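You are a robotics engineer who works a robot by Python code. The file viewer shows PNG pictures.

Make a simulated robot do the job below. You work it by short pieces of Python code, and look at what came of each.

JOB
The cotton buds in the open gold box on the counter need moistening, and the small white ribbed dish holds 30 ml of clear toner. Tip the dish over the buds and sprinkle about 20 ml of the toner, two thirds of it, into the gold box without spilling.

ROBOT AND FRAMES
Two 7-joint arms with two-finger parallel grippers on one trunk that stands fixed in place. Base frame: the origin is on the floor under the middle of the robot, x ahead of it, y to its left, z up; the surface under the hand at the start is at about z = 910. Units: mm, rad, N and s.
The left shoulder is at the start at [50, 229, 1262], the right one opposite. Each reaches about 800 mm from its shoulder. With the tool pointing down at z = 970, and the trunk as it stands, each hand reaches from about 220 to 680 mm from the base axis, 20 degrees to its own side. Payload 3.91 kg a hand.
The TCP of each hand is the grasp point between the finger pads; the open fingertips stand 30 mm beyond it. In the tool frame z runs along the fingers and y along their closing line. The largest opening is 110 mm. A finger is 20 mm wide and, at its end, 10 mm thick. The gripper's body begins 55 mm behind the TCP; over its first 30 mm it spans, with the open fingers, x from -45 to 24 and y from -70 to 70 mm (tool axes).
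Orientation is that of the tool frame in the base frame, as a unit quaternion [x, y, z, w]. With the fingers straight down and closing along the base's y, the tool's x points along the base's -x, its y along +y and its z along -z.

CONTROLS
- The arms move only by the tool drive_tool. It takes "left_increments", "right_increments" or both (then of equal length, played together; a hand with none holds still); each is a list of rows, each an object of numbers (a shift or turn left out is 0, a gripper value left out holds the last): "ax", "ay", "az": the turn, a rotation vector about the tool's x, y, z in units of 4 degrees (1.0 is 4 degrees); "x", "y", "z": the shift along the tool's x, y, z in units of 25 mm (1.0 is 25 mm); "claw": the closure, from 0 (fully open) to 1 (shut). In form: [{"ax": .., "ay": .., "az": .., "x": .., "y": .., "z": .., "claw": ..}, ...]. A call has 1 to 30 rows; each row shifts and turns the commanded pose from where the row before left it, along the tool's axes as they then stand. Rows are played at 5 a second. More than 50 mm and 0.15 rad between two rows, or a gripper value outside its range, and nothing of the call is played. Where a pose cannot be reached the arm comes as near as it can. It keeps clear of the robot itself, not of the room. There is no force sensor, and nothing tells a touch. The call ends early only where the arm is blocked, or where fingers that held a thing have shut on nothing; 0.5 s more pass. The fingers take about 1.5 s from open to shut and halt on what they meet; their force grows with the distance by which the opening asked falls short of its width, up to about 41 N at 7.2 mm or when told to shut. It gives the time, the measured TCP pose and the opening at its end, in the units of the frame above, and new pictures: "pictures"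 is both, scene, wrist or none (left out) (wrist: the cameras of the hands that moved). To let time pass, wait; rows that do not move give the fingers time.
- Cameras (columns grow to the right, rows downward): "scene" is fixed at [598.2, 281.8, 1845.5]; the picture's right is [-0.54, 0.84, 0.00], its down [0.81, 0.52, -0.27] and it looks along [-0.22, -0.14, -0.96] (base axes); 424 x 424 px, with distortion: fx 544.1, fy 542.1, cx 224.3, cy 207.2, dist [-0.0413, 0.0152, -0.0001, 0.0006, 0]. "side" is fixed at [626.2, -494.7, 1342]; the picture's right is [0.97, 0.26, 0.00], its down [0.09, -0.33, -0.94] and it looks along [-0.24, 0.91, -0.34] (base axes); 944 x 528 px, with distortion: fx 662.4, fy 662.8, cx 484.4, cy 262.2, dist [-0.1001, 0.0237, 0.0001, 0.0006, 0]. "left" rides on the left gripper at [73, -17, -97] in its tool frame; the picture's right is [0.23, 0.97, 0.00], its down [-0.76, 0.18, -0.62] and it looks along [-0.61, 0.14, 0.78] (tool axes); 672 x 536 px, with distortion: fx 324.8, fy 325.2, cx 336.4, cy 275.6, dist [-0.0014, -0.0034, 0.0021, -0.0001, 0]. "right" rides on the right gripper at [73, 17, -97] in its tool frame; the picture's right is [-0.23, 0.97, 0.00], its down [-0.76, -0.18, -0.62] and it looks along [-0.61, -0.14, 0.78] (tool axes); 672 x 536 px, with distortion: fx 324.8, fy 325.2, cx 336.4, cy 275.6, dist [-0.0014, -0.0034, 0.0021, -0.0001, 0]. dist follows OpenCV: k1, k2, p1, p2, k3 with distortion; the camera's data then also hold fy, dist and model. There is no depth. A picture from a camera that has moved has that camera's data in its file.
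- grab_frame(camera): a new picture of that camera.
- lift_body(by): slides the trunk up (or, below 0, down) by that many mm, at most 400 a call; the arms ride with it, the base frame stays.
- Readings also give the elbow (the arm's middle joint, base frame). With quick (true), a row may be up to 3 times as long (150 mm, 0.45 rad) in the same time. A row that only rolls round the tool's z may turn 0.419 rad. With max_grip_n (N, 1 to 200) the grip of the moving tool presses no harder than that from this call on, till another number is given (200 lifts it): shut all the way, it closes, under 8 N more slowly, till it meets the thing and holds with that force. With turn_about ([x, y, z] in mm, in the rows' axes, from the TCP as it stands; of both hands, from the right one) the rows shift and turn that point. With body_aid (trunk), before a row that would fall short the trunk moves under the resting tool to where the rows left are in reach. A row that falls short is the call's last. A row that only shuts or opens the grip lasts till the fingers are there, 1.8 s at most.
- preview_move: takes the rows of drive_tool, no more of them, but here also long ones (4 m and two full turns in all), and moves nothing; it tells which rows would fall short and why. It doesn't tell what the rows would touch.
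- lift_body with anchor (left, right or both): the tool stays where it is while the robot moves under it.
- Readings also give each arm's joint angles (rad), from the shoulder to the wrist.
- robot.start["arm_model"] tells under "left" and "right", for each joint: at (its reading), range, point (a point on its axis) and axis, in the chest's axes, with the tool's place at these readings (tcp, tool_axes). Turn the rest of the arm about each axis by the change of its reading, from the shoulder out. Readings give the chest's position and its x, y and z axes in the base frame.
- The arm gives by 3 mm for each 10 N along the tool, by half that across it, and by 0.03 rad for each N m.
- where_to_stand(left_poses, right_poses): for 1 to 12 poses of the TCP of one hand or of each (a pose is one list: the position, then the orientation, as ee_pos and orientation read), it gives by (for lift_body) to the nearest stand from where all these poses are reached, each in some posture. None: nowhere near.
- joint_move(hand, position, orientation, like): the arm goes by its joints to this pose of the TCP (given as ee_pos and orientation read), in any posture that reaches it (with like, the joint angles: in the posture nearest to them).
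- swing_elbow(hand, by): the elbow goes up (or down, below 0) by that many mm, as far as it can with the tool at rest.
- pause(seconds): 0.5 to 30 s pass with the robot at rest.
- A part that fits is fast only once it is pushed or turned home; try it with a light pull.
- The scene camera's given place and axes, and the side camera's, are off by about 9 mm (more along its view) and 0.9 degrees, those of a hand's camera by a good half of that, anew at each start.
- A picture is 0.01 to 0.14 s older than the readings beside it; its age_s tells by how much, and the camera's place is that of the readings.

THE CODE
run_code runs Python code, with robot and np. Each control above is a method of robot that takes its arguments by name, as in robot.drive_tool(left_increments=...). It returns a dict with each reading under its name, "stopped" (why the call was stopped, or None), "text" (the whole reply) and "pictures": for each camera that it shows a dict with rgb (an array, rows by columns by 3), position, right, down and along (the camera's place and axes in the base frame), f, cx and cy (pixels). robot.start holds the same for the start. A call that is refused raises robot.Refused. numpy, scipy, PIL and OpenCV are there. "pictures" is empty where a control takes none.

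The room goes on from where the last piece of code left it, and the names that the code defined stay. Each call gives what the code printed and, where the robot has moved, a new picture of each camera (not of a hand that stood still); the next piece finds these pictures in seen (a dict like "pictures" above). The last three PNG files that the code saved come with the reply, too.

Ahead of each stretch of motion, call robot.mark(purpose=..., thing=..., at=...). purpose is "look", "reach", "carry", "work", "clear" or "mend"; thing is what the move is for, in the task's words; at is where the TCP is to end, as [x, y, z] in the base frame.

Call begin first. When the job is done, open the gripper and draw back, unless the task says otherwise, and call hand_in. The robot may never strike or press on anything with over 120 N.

Request:
begin()

```text
The code runs in /workdir/runs/start0.
t: 0.0
left_ee_pos: [361.1, 338.0, 1157.6]
left_orientation: [-0.002, 1.0, -0.001, 0.0]
left_finger_gap: 109.7
left_joint angles: [-0.339, 2.018, 0.419, 2.093, 1.96, -1.403, 0.658]
left_elbow: [116.8, 504.7, 1388.6]
right_ee_pos: [415.0, 29.1, 1227.9]
right_orientation: [0.001, 1.0, 0.001, 0.0]
right_finger_gap: 109.9
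right_joint angles: [1.864, 0.154, -1.433, 1.501, -1.29, 1.766, -1.745]
right_elbow: [346.8, -260.1, 1353.7]
trunk travel left (down, up): [-482.0, 21.0]
chest position: [0.4, -0.1, 1262.3]
chest axes: [[1.0, 0.0, 0.0], [0.0, 1.0, 0.0], [0.0, 0.0, 1.0]]
at 0 s; pictures: scene, right, left, side
```

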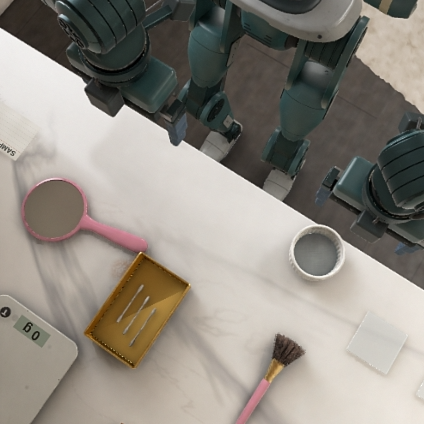

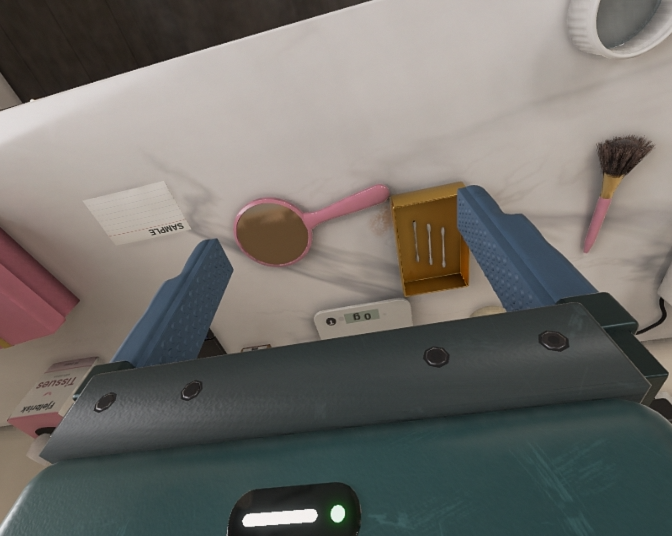

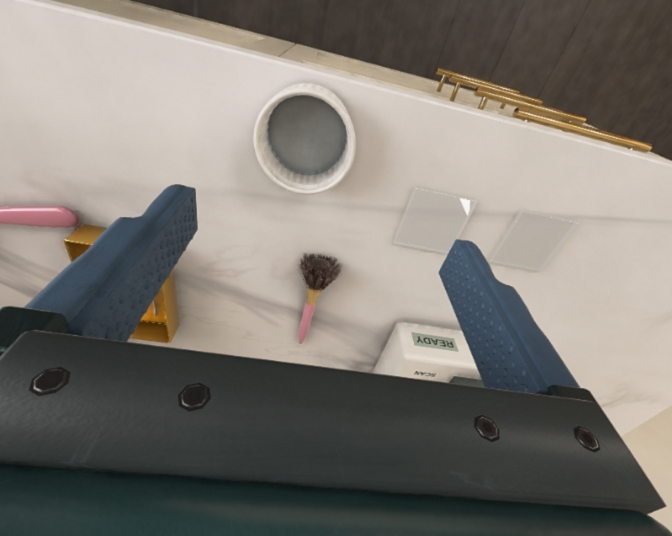

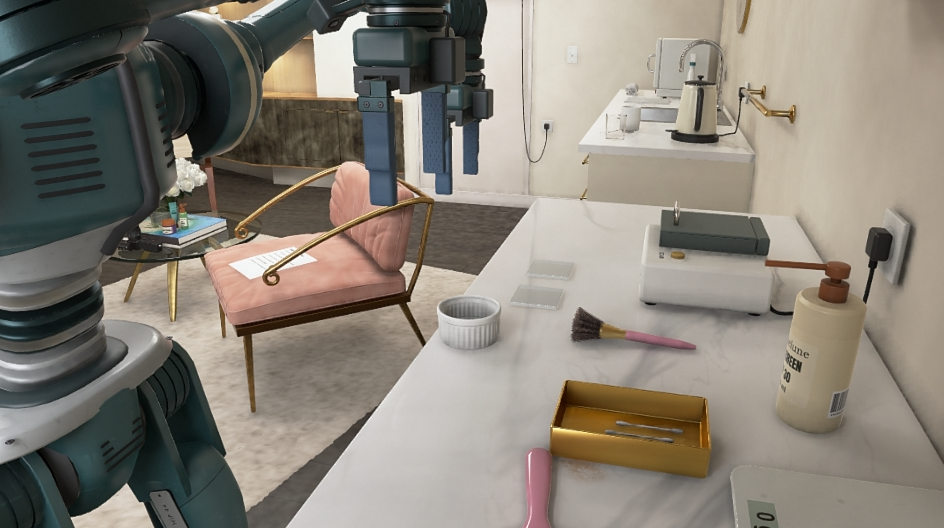

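```python
import cv2, json
from PIL import Image
S=robot.start
print({k:v for k,v in S.items() if k not in('pictures','text')})
for k,p in S['pictures'].items():
    print(k,{a:b for a,b in p.items() if a!='rgb'},p['rgb'].shape)
def crop(p,box,s,name):
    rgb=p['rgb'] if isinstance(p,dict) else p
    im=Image.fromarray(rgb).crop(box); im=im.resize((im.width*s,im.height*s),Image.BICUBIC); im.save(name)
P=S['pictures']
crop(P['side'],(420,275,520,365),10,'a.png')
crop(P['left'],(240,70,370,200),8,'b.png')
crop(P['scene'],(275,210,365,300),10,'c.png')
```

```text
{'stopped': None, 't': 0.0, 'left_ee_pos': [361.1, 338.0, 1157.6], 'left_orientation': [-0.002, 1.0, -0.001, 0.0], 'left_finger_gap': 109.7, 'left_joint angles': [-0.339, 2.018, 0.419, 2.093, 1.96, -1.403, 0.658], 'left_elbow': [116.8, 504.7, 1388.6], 'right_ee_pos': [415.0, 29.1, 1227.9], 'right_orientation': [0.001, 1.0, 0.001, 0.0], 'right_finger_gap': 109.9, 'right_joint angles': [1.864, 0.154, -1.433, 1.501, -1.29, 1.766, -1.745], 'right_elbow': [346.8, -260.1, 1353.7], 'trunk travel left (down, up)': [-482.0, 21.0], 'chest position': [0.4, -0.1, 1262.3], 'chest axes': [[1.0, 0.0, 0.0], [0.0, 1.0, 0.0], [0.0, 0.0, 1.0]], 'arm_model': {'left': {'at': [-0.33877, 2.01778, 0.41905, 2.09335, 1.96018, -1.40272, 0.65834], 'range': [[-1.15192, 2.96706], [-0.40143, 2.56563], [-2.56563, 2.56563], [0.03491, 2.51327], [-2.86234, 2.86234], [-2.00713, 2.00713], [-3.00197, 3.00197]], 'point': [[50.0, 164.6, 0.0], [50.0, 229.0, 0.0], [63.4, 312.9, 37.9], [114.2, 505.0, 127.3], [201.4, 461.1, 118.7], [360.7, 338.1, 84.7], [360.7, 338.1, 29.7]], 'axis': [[0.0, -1.0, 0.0], [0.9432, 0.0, -0.3324], [-0.1437, -0.9017, -0.4077], [0.1101, 0.3949, -0.9121], [-0.7805, 0.6025, 0.1667], [-0.6111, -0.7916, -0.0003], [-0.0006, 0.0001, 1.0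]], 'slides': [False, False, False, False, False, False, False], 'tcp': [360.8, 338.1, -105.3], 'tool_axes': [[-1.0, -0.001, -0.0006], [-0.001, 1.0, -0.0001], [0.0006, -0.0001, -1.0]]}, 'right': {'at': [1.86384, 0.15289, -1.43239, 1.50168, -1.28927, 1.76592, -1.74498], 'range': [[-1.15192, 2.96706], [-0.40143, 2.56563], [-2.56563, 2.56563], [0.03491, 2.51327], [-2.86234, 2.86234], [-2.00713, 2.00713], [-3.00197, 3.00197]], 'point': [[50.0, -164.6, 0.0], [50.0, -229.0, 0.0], [138.0, -243.2, 26.5], [345.4, -256.6, 92.0], [380.4, -168.3, 116.2], [415.1, 28.8, 155.9], [415.1, 28.8, 100.9]], 'axis': [[0.0, -1.0, 0.0], [0.2888, 0.0, -0.9574], [0.9462, -0.1523, 0.2854], [-0.3062, -0.1363, 0.9422], [0.1697, 0.966, 0.1949], [-0.9849, 0.1731, -0.0002], [0.0004, 0.001, -1.0]], 'slides': [False, False, False, False, False, False, False], 'tcp': [415.1, 29.0, -34.1], 'tool_axes': [[-1.0, -0.0002, -0.0004], [-0.0002, 1.0, 0.001], [0.0004, 0.001, -1.0]]}}}
scene {'position': array([ 598.2,  281.8, 1845.5]), 'right': array([-0.544 ,  0.8391,  0.    ]), 'down': array([ 0.8091,  0.5245, -0.2652]), 'along': array([-0.2225, -0.1443, -0.9642]), 'f': 544.1, 'cx': 224.3, 'cy': 207.2, 'fy': 542.1, 'dist': array([-0.0413,  0.0152, -0.0001,  0.0006,  0.    ]), 'model': 'radial', 'age_s': 0.1} (424, 424, 3)
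right {'position': array([ 341.9,   47.2, 1324.3]), 'right': array([2.266e-01, 9.740e-01, 9.000e-04]), 'down': array([ 0.7615, -0.1777,  0.6233]), 'along': array([ 0.6072, -0.1406, -0.782 ]), 'f': 324.8, 'cx': 336.4, 'cy': 275.6, 'fy': 325.2, 'dist': array([-0.0014, -0.0034,  0.0021, -0.0001,  0.    ]), 'model': 'radial', 'age_s': 0.027} (536, 672, 3)
left {'position': array([ 286.3,  321.6, 1253.8]), 'right': array([-0.2277,  0.9737, -0.0017]), 'down': array([0.7608, 0.1789, 0.6238]), 'along': array([ 0.6076,  0.1407, -0.7816]), 'f': 324.8, 'cx': 336.4, 'cy': 275.6, 'fy': 325.2, 'dist': array([-0.0014, -0.0034,  0.0021, -0.0001,  0.    ]), 'model': 'radial', 'age_s': 0.045} (536, 672, 3)
side {'position': array([ 626.2, -494.7, 1342. ]), 'right': array([0.9656, 0.2602, 0.    ]), 'down': array([ 0.0882, -0.3272, -0.9408]), 'along': array([-0.2448,  0.9084, -0.3389]), 'f': 662.4, 'cx': 484.4, 'cy': 262.2, 'fy': 662.8, 'dist': array([-1.001e-01,  2.370e-02,  1.000e-04,  6.000e-04,  0.000e+00]), 'model': 'radial', 'age_s': 0.056} (528, 944, 3)
at 0 s; pictures: a.png, b.png, c.png
```

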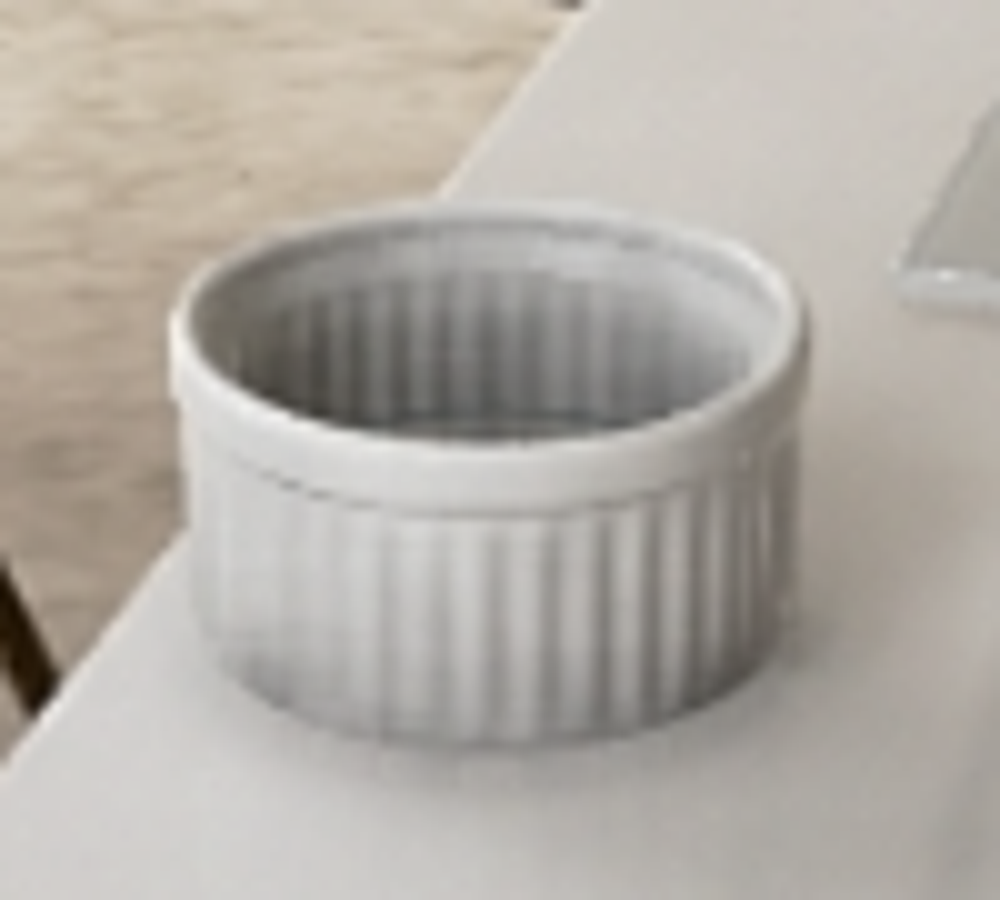

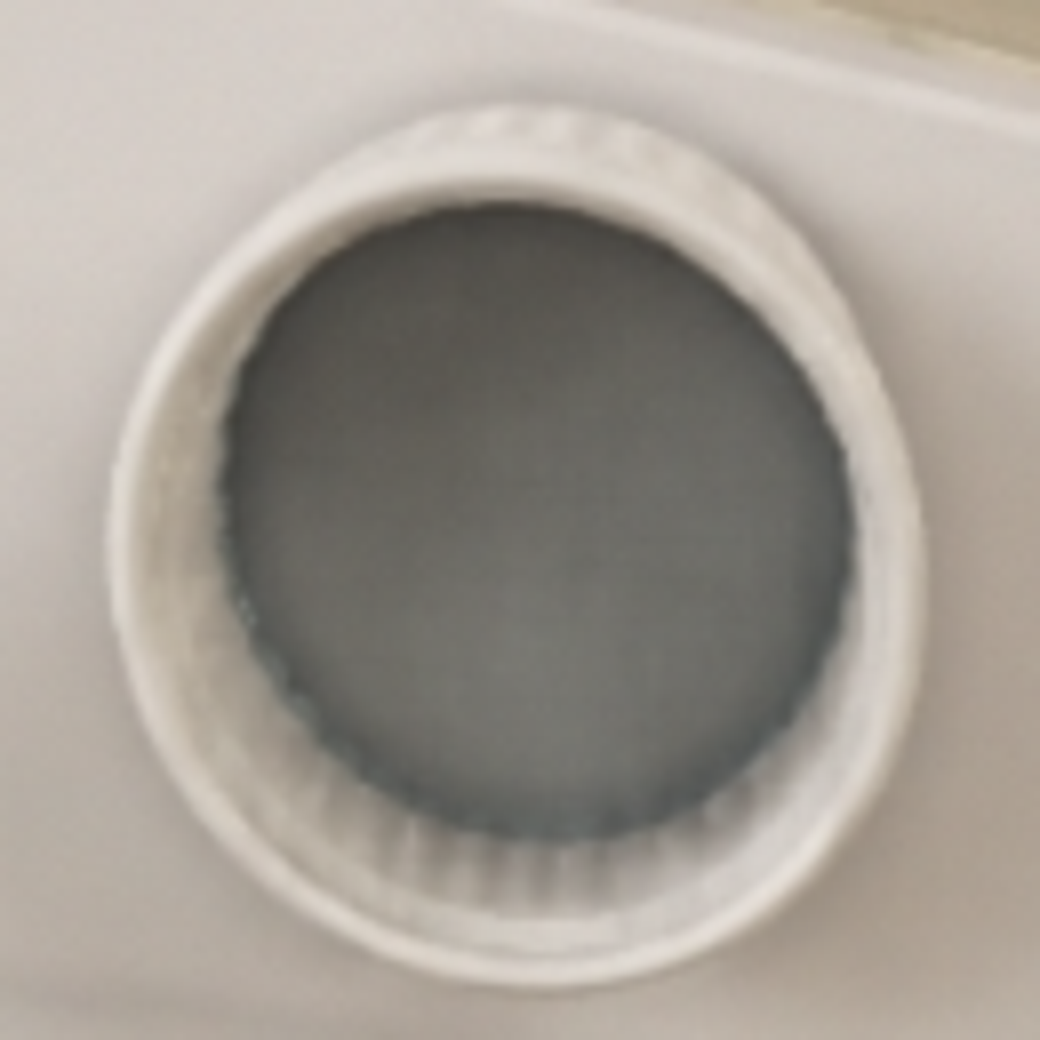

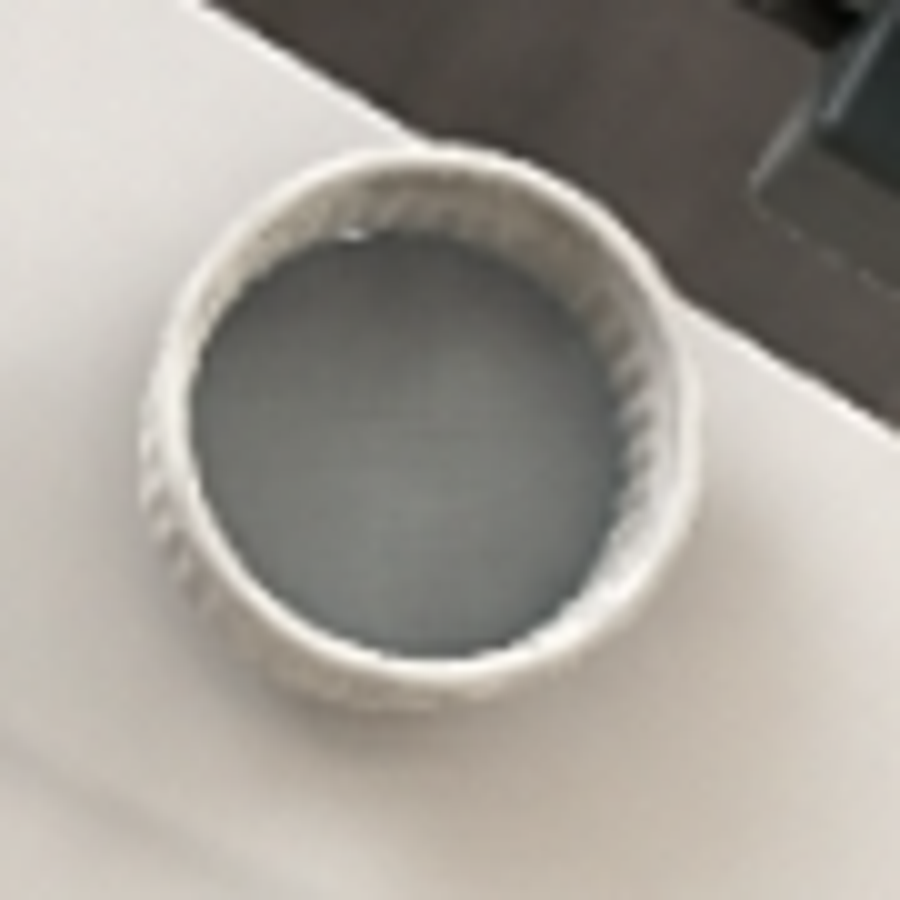

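```python
crop(P['side'],(535,365,725,490),6,'a.png')
crop(P['right'],(375,170,490,305),8,'b.png')
crop(P['scene'],(75,240,205,380),8,'c.png')
```

```text
at 0 s; pictures: a.png, b.png, c.png
```

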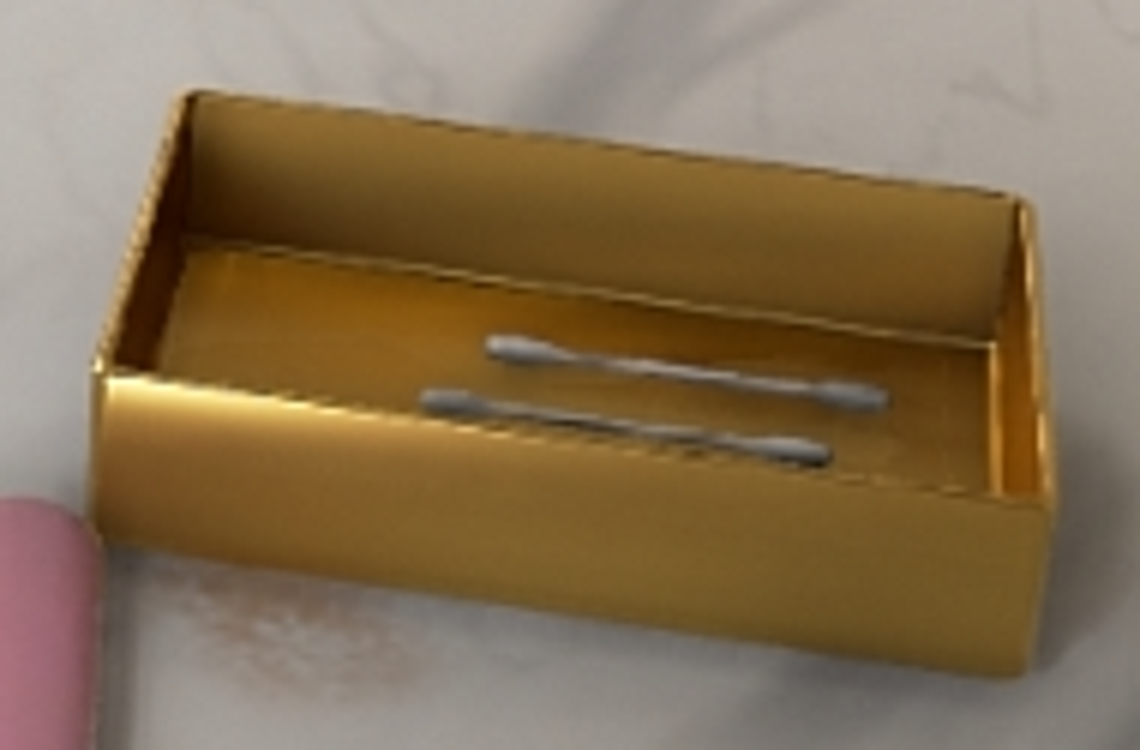

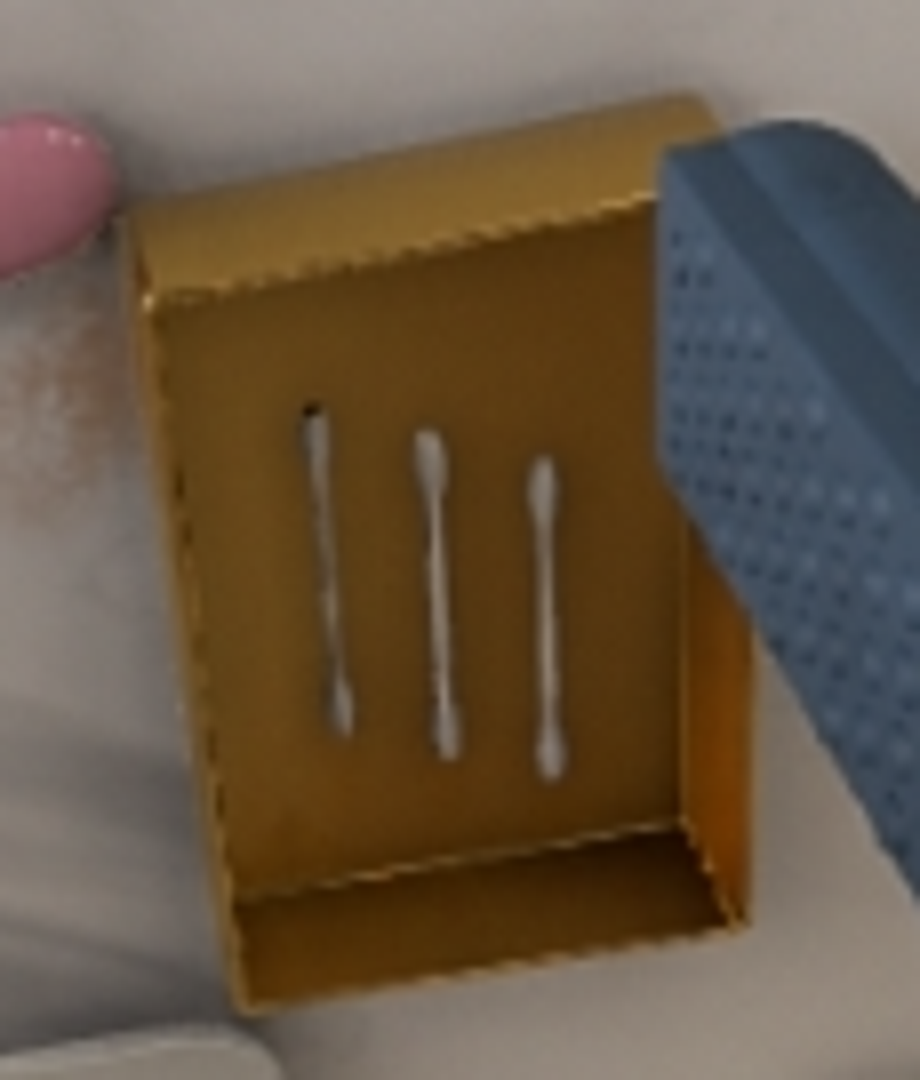

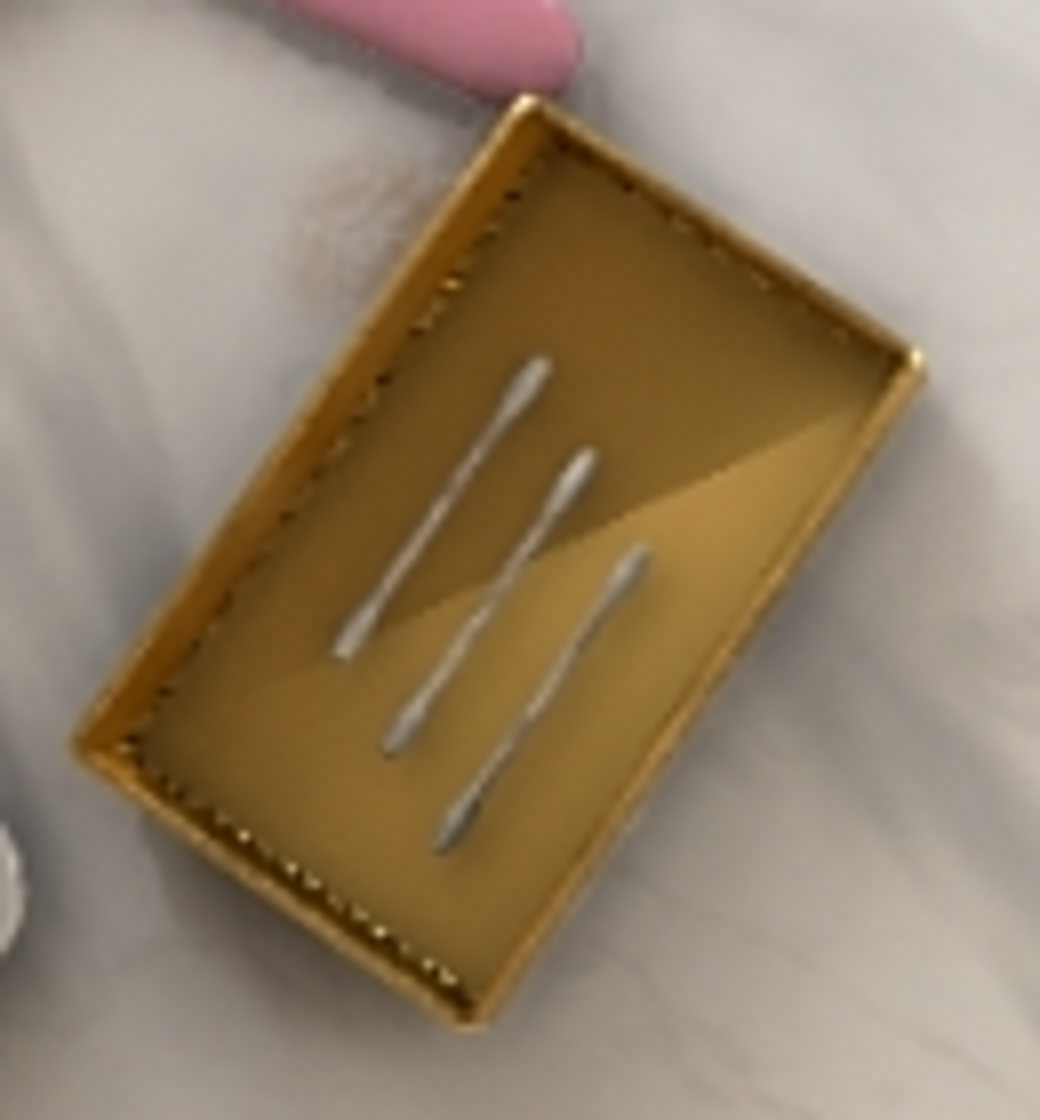

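```python
crop(P['left'],(40,170,600,390),3,'a.png')
crop(P['right'],(550,0,672,265),5,'b.png')
crop(P['scene'],(220,290,424,424),6,'c.png')
```

```text
at 0 s; pictures: a.png, b.png, c.png
```

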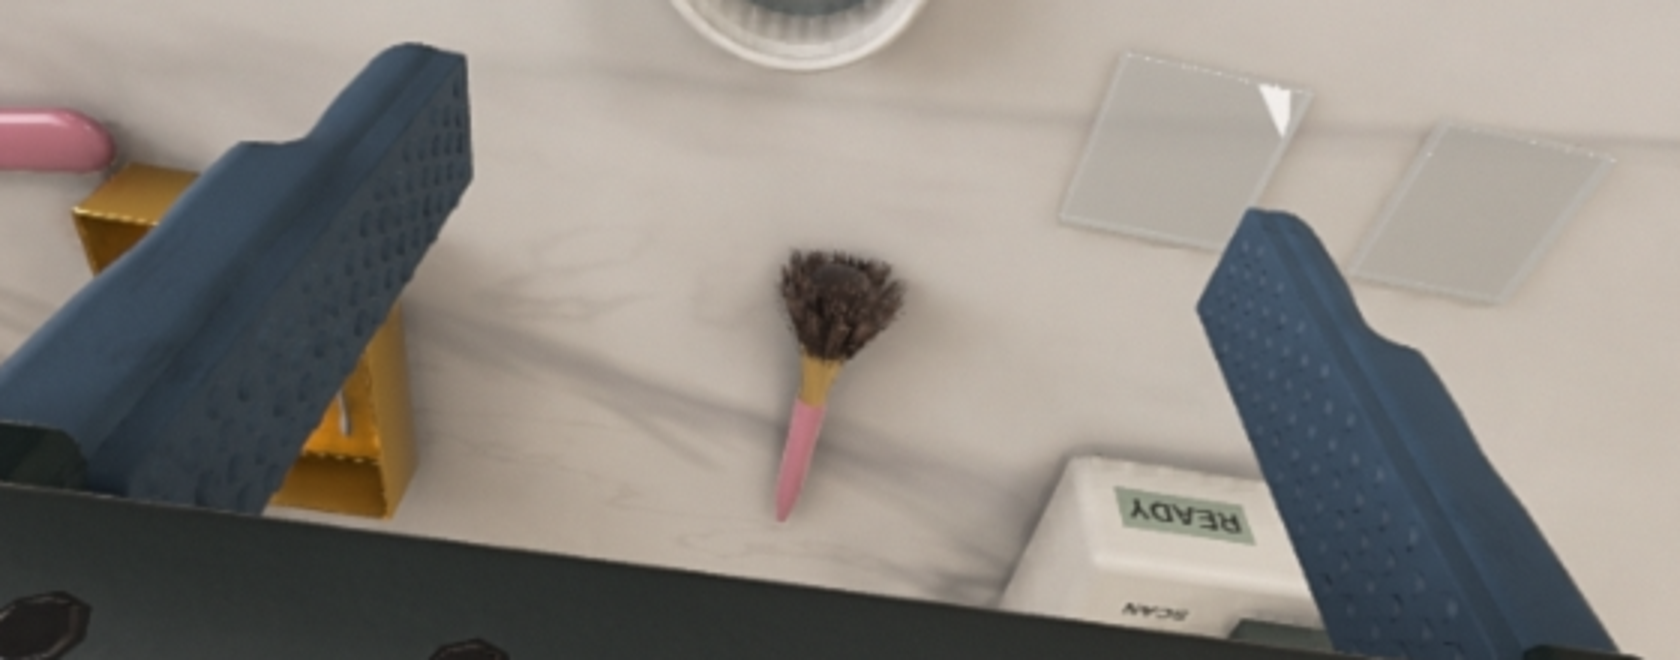

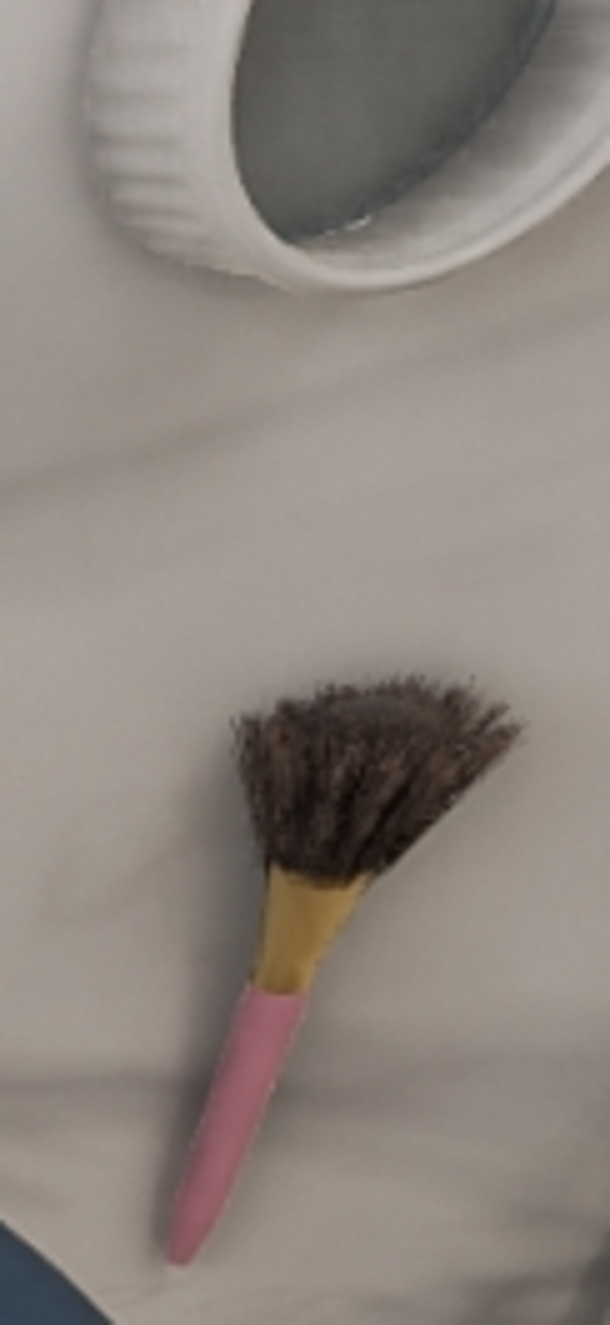

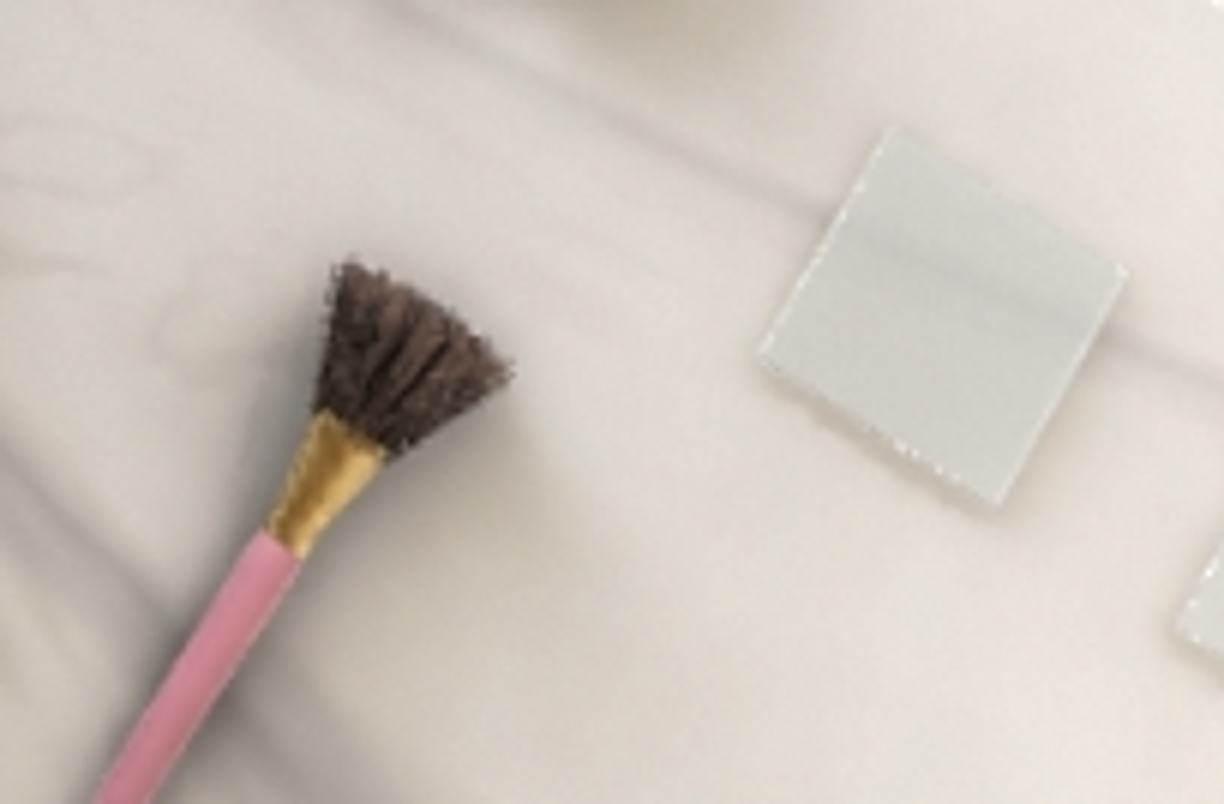

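```python
crop(P['side'],(490,245,710,360),6,'a.png')
crop(P['side'],(340,10,510,220),6,'b.png')
crop(P['scene'],(60,40,424,270),4,'c.png')
```

```text
at 0 s; pictures: a.png, b.png, c.png
```

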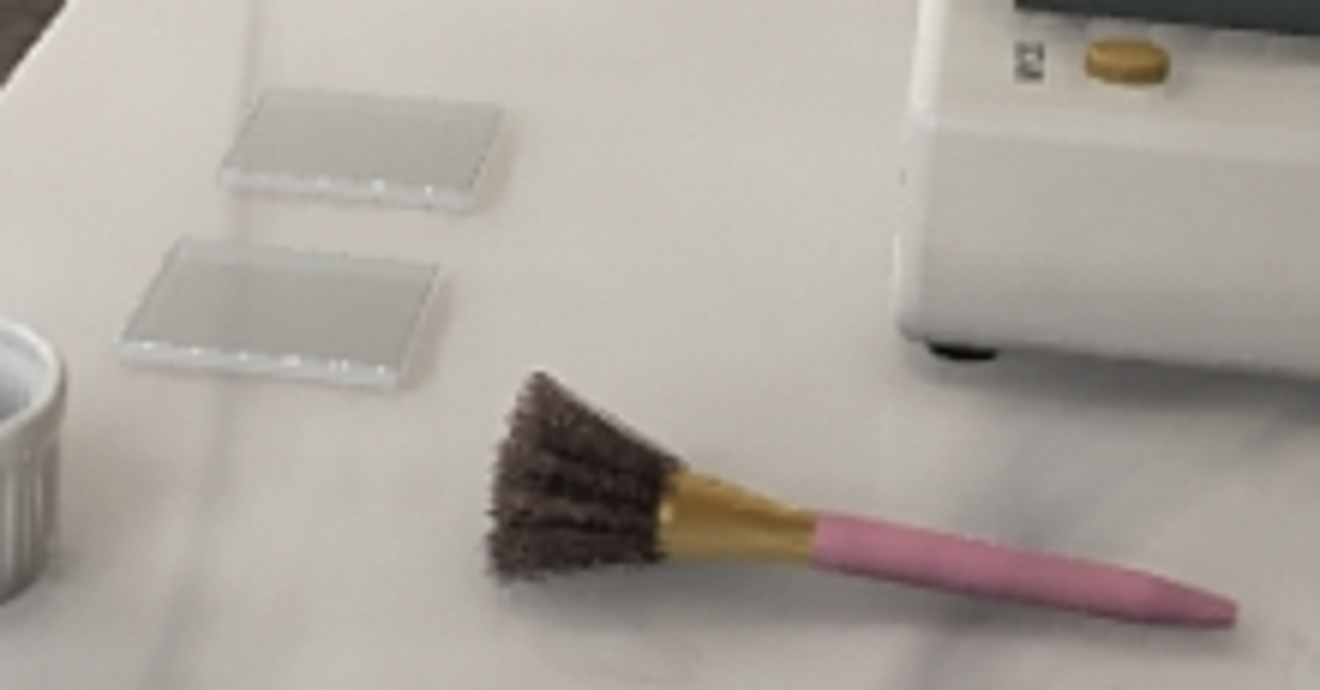

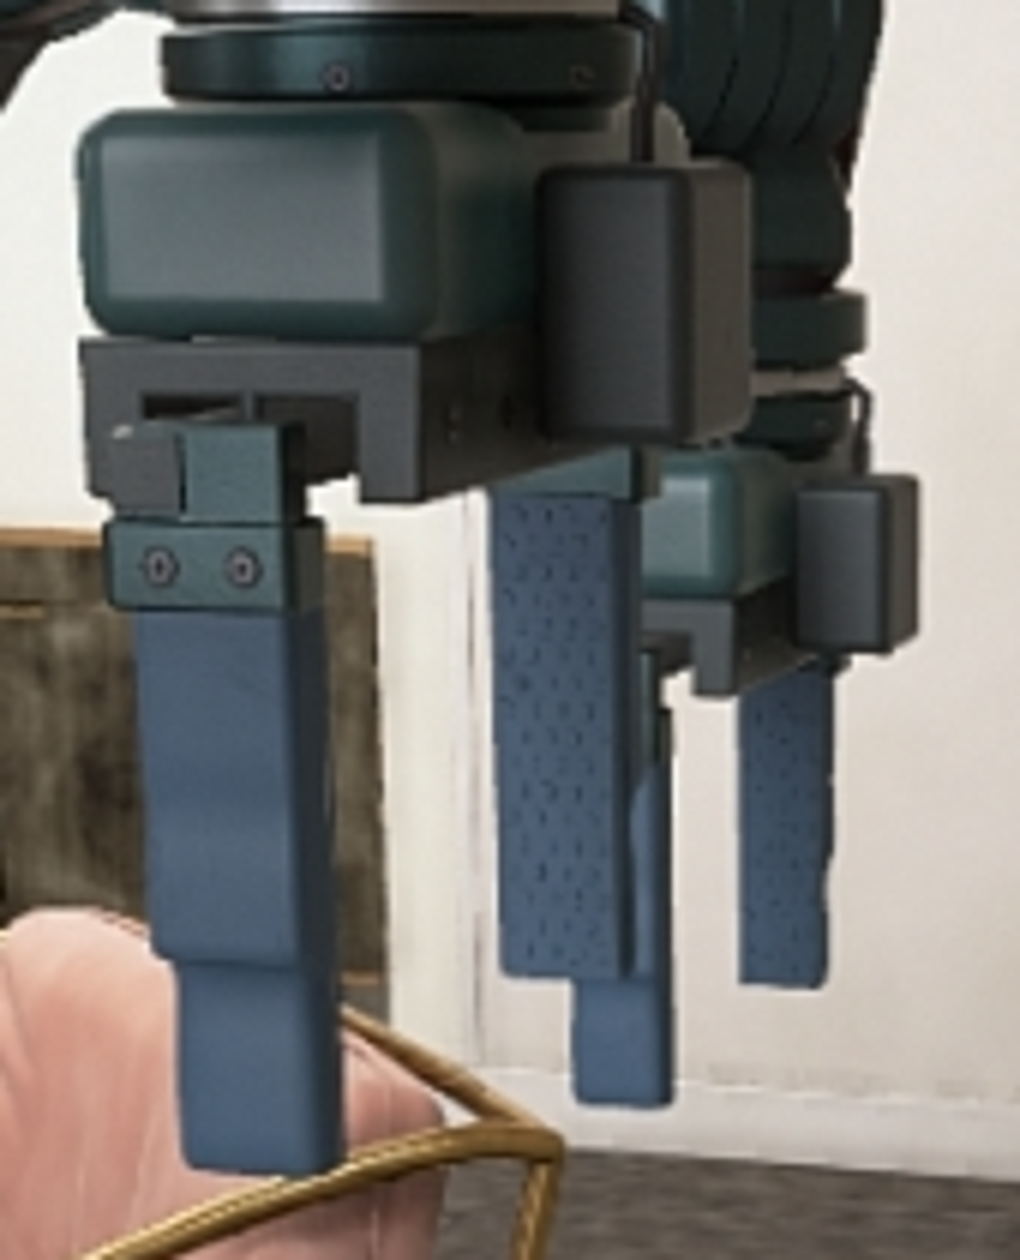

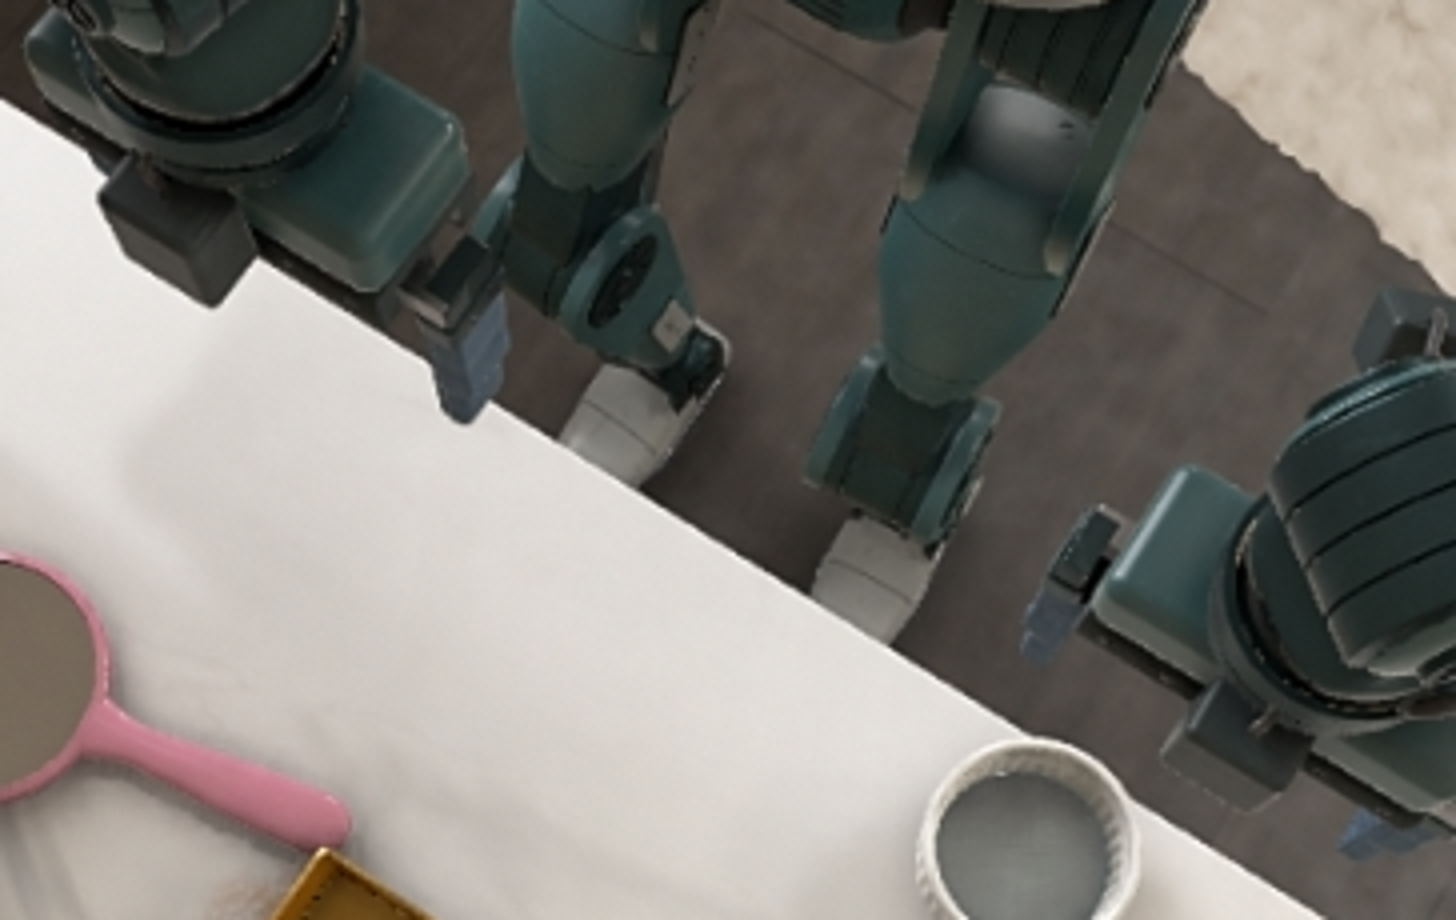

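```python
from scipy.spatial.transform import Rotation as Rot
from scipy.optimize import least_squares, brentq
def cam(p,d=None):
    R=np.array([p['right'],p['down'],p['along']],float).T
    U,_,Vt=np.linalg.svd(R); R=U@Vt
    c=np.array(p['position'],float)
    if d is not None:
        c=c+R@d[:3]; R=R@Rot.from_rotvec(d[3:6]).as_matrix()
    return dict(R=R,c=c,K=np.array([[p['f'],0,p['cx']],[0,p['fy'],p['cy']],[0,0,1.]]),dist=np.array(p['dist'],float))
def proj(C,X):
    X=np.atleast_2d(X); Y=(X-C['c'])@C['R']
    x=Y[:,0]/Y[:,2]; y=Y[:,1]/Y[:,2]; r2=x*x+y*y; k1,k2,p1,p2,k3=C['dist']
    f=1+k1*r2+k2*r2*r2
    xd=x*f+2*p1*x*y+p2*(r2+2*x*x); yd=y*f+p1*(r2+2*y*y)+2*p2*x*y
    return np.c_[C['K'][0,0]*xd+C['K'][0,2],C['K'][1,1]*yd+C['K'][1,2]]
def ray(C,uv):
    n=cv2.undistortPoints(np.array(uv,float).reshape(-1,1,2),C['K'],C['dist']).reshape(-1,2)
    d=np.c_[n,np.ones(len(n))]@C['R'].T
    return d/np.linalg.norm(d,axis=1)[:,None]
def onz(C,uv,z):
    d=ray(C,uv); return C['c']+d*((z-C['c'][2])/d[:,2])[:,None]
def uc(o,s,xy): return np.array(o)+np.array(xy,float)/s-0.5
obs=[]
def add(c,o,s,**k):
    for n,xy in k.items(): obs.append((c,n,uc(o,s,xy)))
add('side',(535,365),6,A=(98,368),B=(185,90),C=(1030,200),D=(1050,505),A0=(92,540),n3=(487,347),f3=(888,400),n2=(422,400),f2=(832,455))
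add('right',(375,170),8,A=(146,300),C=(748,930),D=(243,1014),A0=(125,213),n1=(314,412),f1=(344,738),n2=(429,430),f2=(449,760),n3=(544,457),f3=(552,780))
add('scene',(75,240),8,A=(526,93),B=(927,357),C=(475,1032),D=(70,748),n1=(543,358),f1=(340,660),n2=(590,450),f2=(390,755),n3=(640,548),f3=(442,852))
add('left',(40,170),3,A=(73,209),C=(392,518),A0=(130,166),f3=(347,433),bt=(781,520),bj=(812,403),sa=(1124,54),sb=(1312,92),sd=(1060,219),ta=(1440,124),tb=(1615,158),tc=(1505,303),td=(1350,277))
add('right',(550,0),5,bt=(177,1265),bj=(278,988))
add('side',(490,245),6,bt=(1237,613),bj=(815,538),sa=(120,342),sb=(184,238),sc=(443,264),sd=(397,370),ta=(219,170),tb=(264,89),tc=(504,105),td=(468,195))
add('scene',(220,290),6,bj=(283,543),sa=(890,126),sb=(1128,271),sc=(997,506),sd=(760,353),td=(1178,622))
def T(r,h): return np.array(r[h+'_ee_pos'],float),Rot.from_quat(r[h+'_orientation']).as_matrix()
pl,Rl=T(S,'left'); pr,Rr=T(S,'right')
known=[('side',pr+Rr@[0,55,30],uc((340,10),6,(563,977))),('side',pl+Rl@[0,55,30],uc((340,10),6,(780,986))),
('side',pr+Rr@[0,-60,30],uc((340,10),6,(262,1168))),('side',pl+Rl@[0,-60,30],uc((340,10),6,(625,1103))),
('left',pl+Rl@[10,-55,30],uc((40,170),3,(465,55))),('left',pl+Rl@[-10,-55,30],uc((40,170),3,(472,178))),
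('left',pl+Rl@[10,55,30],uc((40,170),3,(1250,209))),('left',pl+Rl@[-10,55,30],uc((40,170),3,(1197,305))),
('right',pr+Rr@[10,55,30],uc((375,170),8,(662,150))),('right',pr+Rr@[-10,55,30],uc((375,170),8,(658,465))),
('right',pr+Rr@[10,-55,30],np.array([217.,238.5])),('right',pr+Rr@[-10,-55,30],np.array([233.,269.]))]
for c,X,uv in known: print(c,proj(cam(P[c]),X).round(1),uv.round(1))
cams=['scene','side','left','right']; names=sorted({o[1] for o in obs})
X0=np.array([np.mean([onz(cam(P[c]),uv,925)[0] for c,n,uv in obs if n==m],0) for m in names])
def res(v):
    Cs={c:cam(P[c],v[6*i:6*i+6]) for i,c in enumerate(cams)}; X=v[24:].reshape(-1,3); r=[]
    for c,n,uv in obs: r+=list((proj(Cs[c],X[names.index(n)])[0]-uv)/0.5)
    for c,Xk,uv in known: r+=list((proj(Cs[c],Xk)[0]-uv)/(1.0 if c=='side' else 2))
    for i,c in enumerate(cams):
        s=1 if i<2 else 0.55
        r+=list(v[6*i:6*i+3]/(6*s)); r+=list(v[6*i+3:6*i+6]/(0.01*s))
    return np.array(r)
sol=least_squares(res,np.r_[np.zeros(24),X0.ravel()],loss='soft_l1',x_scale='jac')
D={c:sol.x[6*i:6*i+6] for i,c in enumerate(cams)}
for c in cams: print(c,D[c][:3].round(1),np.degrees(D[c][3:]).round(2))
L=dict(zip(names,sol.x[24:].reshape(-1,3)))
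for n in names: print(n,L[n].round(1))
print(np.sqrt(np.mean(sol.fun**2)),np.abs(sol.fun).max())
C0={c:cam(P[c],D[c]) for c in cams}
for c,X,uv in known: print(c,(proj(C0[c],X)-uv).round(1))
```

```text
side [[428.3 185.6]] [433.3 172.3]
side [[466.7 183.7]] [469.5 173.8]
side [[379.  218.2]] [383.2 204.2]
side [[441.3 203.4]] [443.7 193.3]
left [[208.6 187.4]] [194.5 187.8]
left [[209.2 228.9]] [196.8 228.8]
left [[456.9 238.6]] [456.2 239.2]
left [[438.7 272.3]] [438.5 271.2]
right [[459.8 184.3]] [457.2 188.2]
right [[459.6 226.3]] [456.8 227.6]
right [[211.  236.2]] [217.  238.5]
right [[229.6 270.2]] [233. 269.]
scene [-2.8  3.4 20.9] [-0.44 -0.06 -0.27]
side [-4.4  5.2  3.7] [-0.55  0.06 -0.32]
left [ 2.6 -1.2  5.9] [-0.26 -0.03  0.67]
right [-1.4  1.2 -5. ] [ 0.41  0.28 -0.44]
A [539.7  76.4 945.4]
A0 [540.7  76.5 910.6]
B [539.6 174.7 944.4]
C [697.2 174.4 944.8]
D [696.9  76.9 945.8]
bj [598.3 358.5 922.2]
bt [694.4 358.1 915.5]
f1 [655.3 105.5 917.6]
f2 [665.1 125.2 916.9]
f3 [674.8 145.  916.7]
n1 [581.7 104.9 918.6]
n2 [591.9 124.6 916.1]
n3 [602.1 144.8 916. ]
sa [412.5 440.9 914.6]
sb [411.8 515.1 914.4]
sc [485.8 515.1 915.6]
sd [485.3 441.4 914.9]
ta [412.2 567.8 915.7]
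tb [410.8 644.4 914. ]
tc [484.3 645.  915.1]
td [485.3 570.7 915.3]
0.6911843333943148 3.478475074315119
side [[-1.   0.5]]
side [[ 0.  -0.7]]
side [[0.2 0.1]]
side [[ 0.6 -1. ]]
left [[ 0.5 -1.4]]
left [[0.5 1. ]]
left [[-0.4 -2.3]]
left [[-1.2  0.9]]
right [[-0.1  0.2]]
right [[0.1 1.2]]
right [[-0.3 -2.1]]
right [[0.9 0.6]]
at 0 s; pictures: none, as the robot has not moved
```

```python
th=np.linspace(0,2*np.pi,721)
def circ(cx,cy,z,r): return np.c_[cx+r*np.cos(th),cy+r*np.sin(th),np.full_like(th,z)]
def dist_curve(Q,pts):
    out=[]
    for p in pts:
        i=np.argmin(((Q[:-1]-p)**2).sum(1)); t=Q[i+1]-Q[i]; t/=np.linalg.norm(t)
        out.append((p-Q[i])@[t[1],-t[0]])
    return np.array(out)
E={}
E['top']=[('left',uc((240,70),8,[(122,540),(170,365),(300,222),(480,163),(650,205),(780,310),(900,600),(800,868),(690,948),(550,975),(400,948),(275,875),(180,760)])),
 ('side',uc((420,275),10,[(180,330),(230,265),(330,226),(490,208),(650,225),(750,265),(797,325),(750,390),(640,437),(490,453),(340,437),(230,390)])),
 ('scene',uc((275,210),10,[(430,157),(300,190),(205,290),(176,410),(205,540),(300,637),(430,670),(570,632),(660,540),(690,420),(655,290),(560,195)])),
 ('right',uc((550,0),5,[(240,0),(223,100),(240,205),(290,260),(370,280),(470,250),(580,175)]))]
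E['out']=[('left',uc((240,70),8,[(107,540),(160,350),(220,270),(550,993),(400,966),(270,893),(170,775),(120,640),(700,962),(810,885),(890,770),(925,620)])),
 ('side',uc((420,275),10,[(168,335),(810,330)])),('scene',uc((275,210),10,[(450,143),(570,183),(655,268),(703,430),(300,178),(195,285)]))]
E['liq']=[('left',uc((240,70),8,[(218,480),(232,600),(295,715),(400,803),(550,843),(700,808),(800,703),(852,580),(855,480),(250,360)])),
 ('scene',uc((275,210),10,[(205,350),(270,265),(400,230),(520,270),(600,360),(622,450),(600,560)])),
 ('right',uc((550,0),5,[(320,240),(400,205),(480,135),(555,15)])),('side',uc((420,275),10,[(490,412),(580,418)]))]
E['base']=[('side',uc((420,275),10,[(230,675),(330,725),(490,748),(640,725),(740,675)])),
 ('left',uc((240,70),8,[(430,118),(540,102),(650,125),(750,190)])),('scene',uc((275,210),10,[(140,440),(165,560),(280,685),(380,710)])),
 ('right',uc((550,0),5,[(100,10),(87,110),(105,205),(150,252)]))]
E['band']=[('side',uc((420,275),10,[(240,460),(330,497),(490,516),(640,497),(740,455)]))]
def resd(v):
    cx,cy,zt,rt,ro,zl,rl,zb,rb,zband=v; r=[]
    for k,(z,rr) in dict(top=(zt,rt),out=(zt-1.5,ro),liq=(zl,rl),base=(zb,rb),band=(zband,ro-.3)).items():
        for c,pts in E[k]: r+=list(dist_curve(proj(C0[c],circ(cx,cy,z,rr)),pts))
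    return np.array(r)
s2=least_squares(resd,[370,310,955,42,44,922,38,912,41,945],loss='soft_l1',f_scale=0.4,diff_step=1e-5)
print(s2.x.round(2),np.sqrt(np.mean(s2.fun**2))); print(s2.fun.round(1))
def overlay(p,C,curves,box,s,name):
    im=np.array(Image.fromarray(p['rgb']).crop(box).resize(((box[2]-box[0])*s,(box[3]-box[1])*s),Image.BICUBIC)).copy()
    cols=[(255,0,0),(0,200,0),(0,0,255),(255,0,255),(0,200,200),(255,150,0)]
    for i,X in enumerate(curves):
        q=(proj(C,X)+0.5-box[:2])*s
        for a in q[::max(1,len(q)//120)]: cv2.circle(im,(int(round(a[0])),int(round(a[1]))),1,cols[i%6],-1)
    Image.fromarray(im).save(name)
cx,cy,zt,rt,ro,zl,rl,zb,rb,zband=s2.x
cv=[circ(cx,cy,zt,rt),circ(cx,cy,zt-1.5,ro),circ(cx,cy,zl,rl),circ(cx,cy,zb,rb),circ(cx,cy,zband,ro)]
overlay(P['side'],C0['side'],cv,(420,275,520,365),10,'a.png')
overlay(P['left'],C0['left'],cv,(240,70,370,200),8,'b.png')
overlay(P['right'],C0['right'],cv,(555,0,672,70),9,'c.png')
```

```text
[382.15 318.25 954.84  42.42  44.98 924.    37.92 910.84  42.81 947.09] 0.6145840613779542
[-0.6 -0.3 -0.9 -1.6 -0.6  0.9  0.4 -0.4 -0.7 -0.   0.1 -0.1 -0.2 -1.5
 -0.5  0.   0.4  0.4  0.6  0.5  0.7  0.2  0.1 -0.1 -0.1 -0.2  0.1  0.5
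  0.5 -0.3 -0.4  0.3  0.7  0.6  0.3 -0.1 -0.2 -1.5 -0.3  0.4  1.1  1.
  1.7  1.7  0.2  0.9  1.2 -0.5 -0.2 -0.3 -0.1  0.4 -0.8 -0.5 -0.4  0.
 -0.9  0.9 -0.5 -0.5 -0.   0.4  0.4  1.   0.4 -0.2 -0.2 -0.3 -0.4 -0.8
  0.3 -0.3 -0.4  1.2  0.9  0.2  0.4  0.5  0.5  0.5  0.2 -0.2 -0.6 -0.4
  0.3  0.2  0.3 -0.1 -0.  -0.   0.6  1.5  0.5  0.1 -0.1  0.4  0.2  0.3
 -0.3 -0.  -1.  -0.1 -0.5 -0.3 -0.1 -0.3 -0.2  0.2  1. ]
at 0 s; pictures: a.png, b.png, c.png
```

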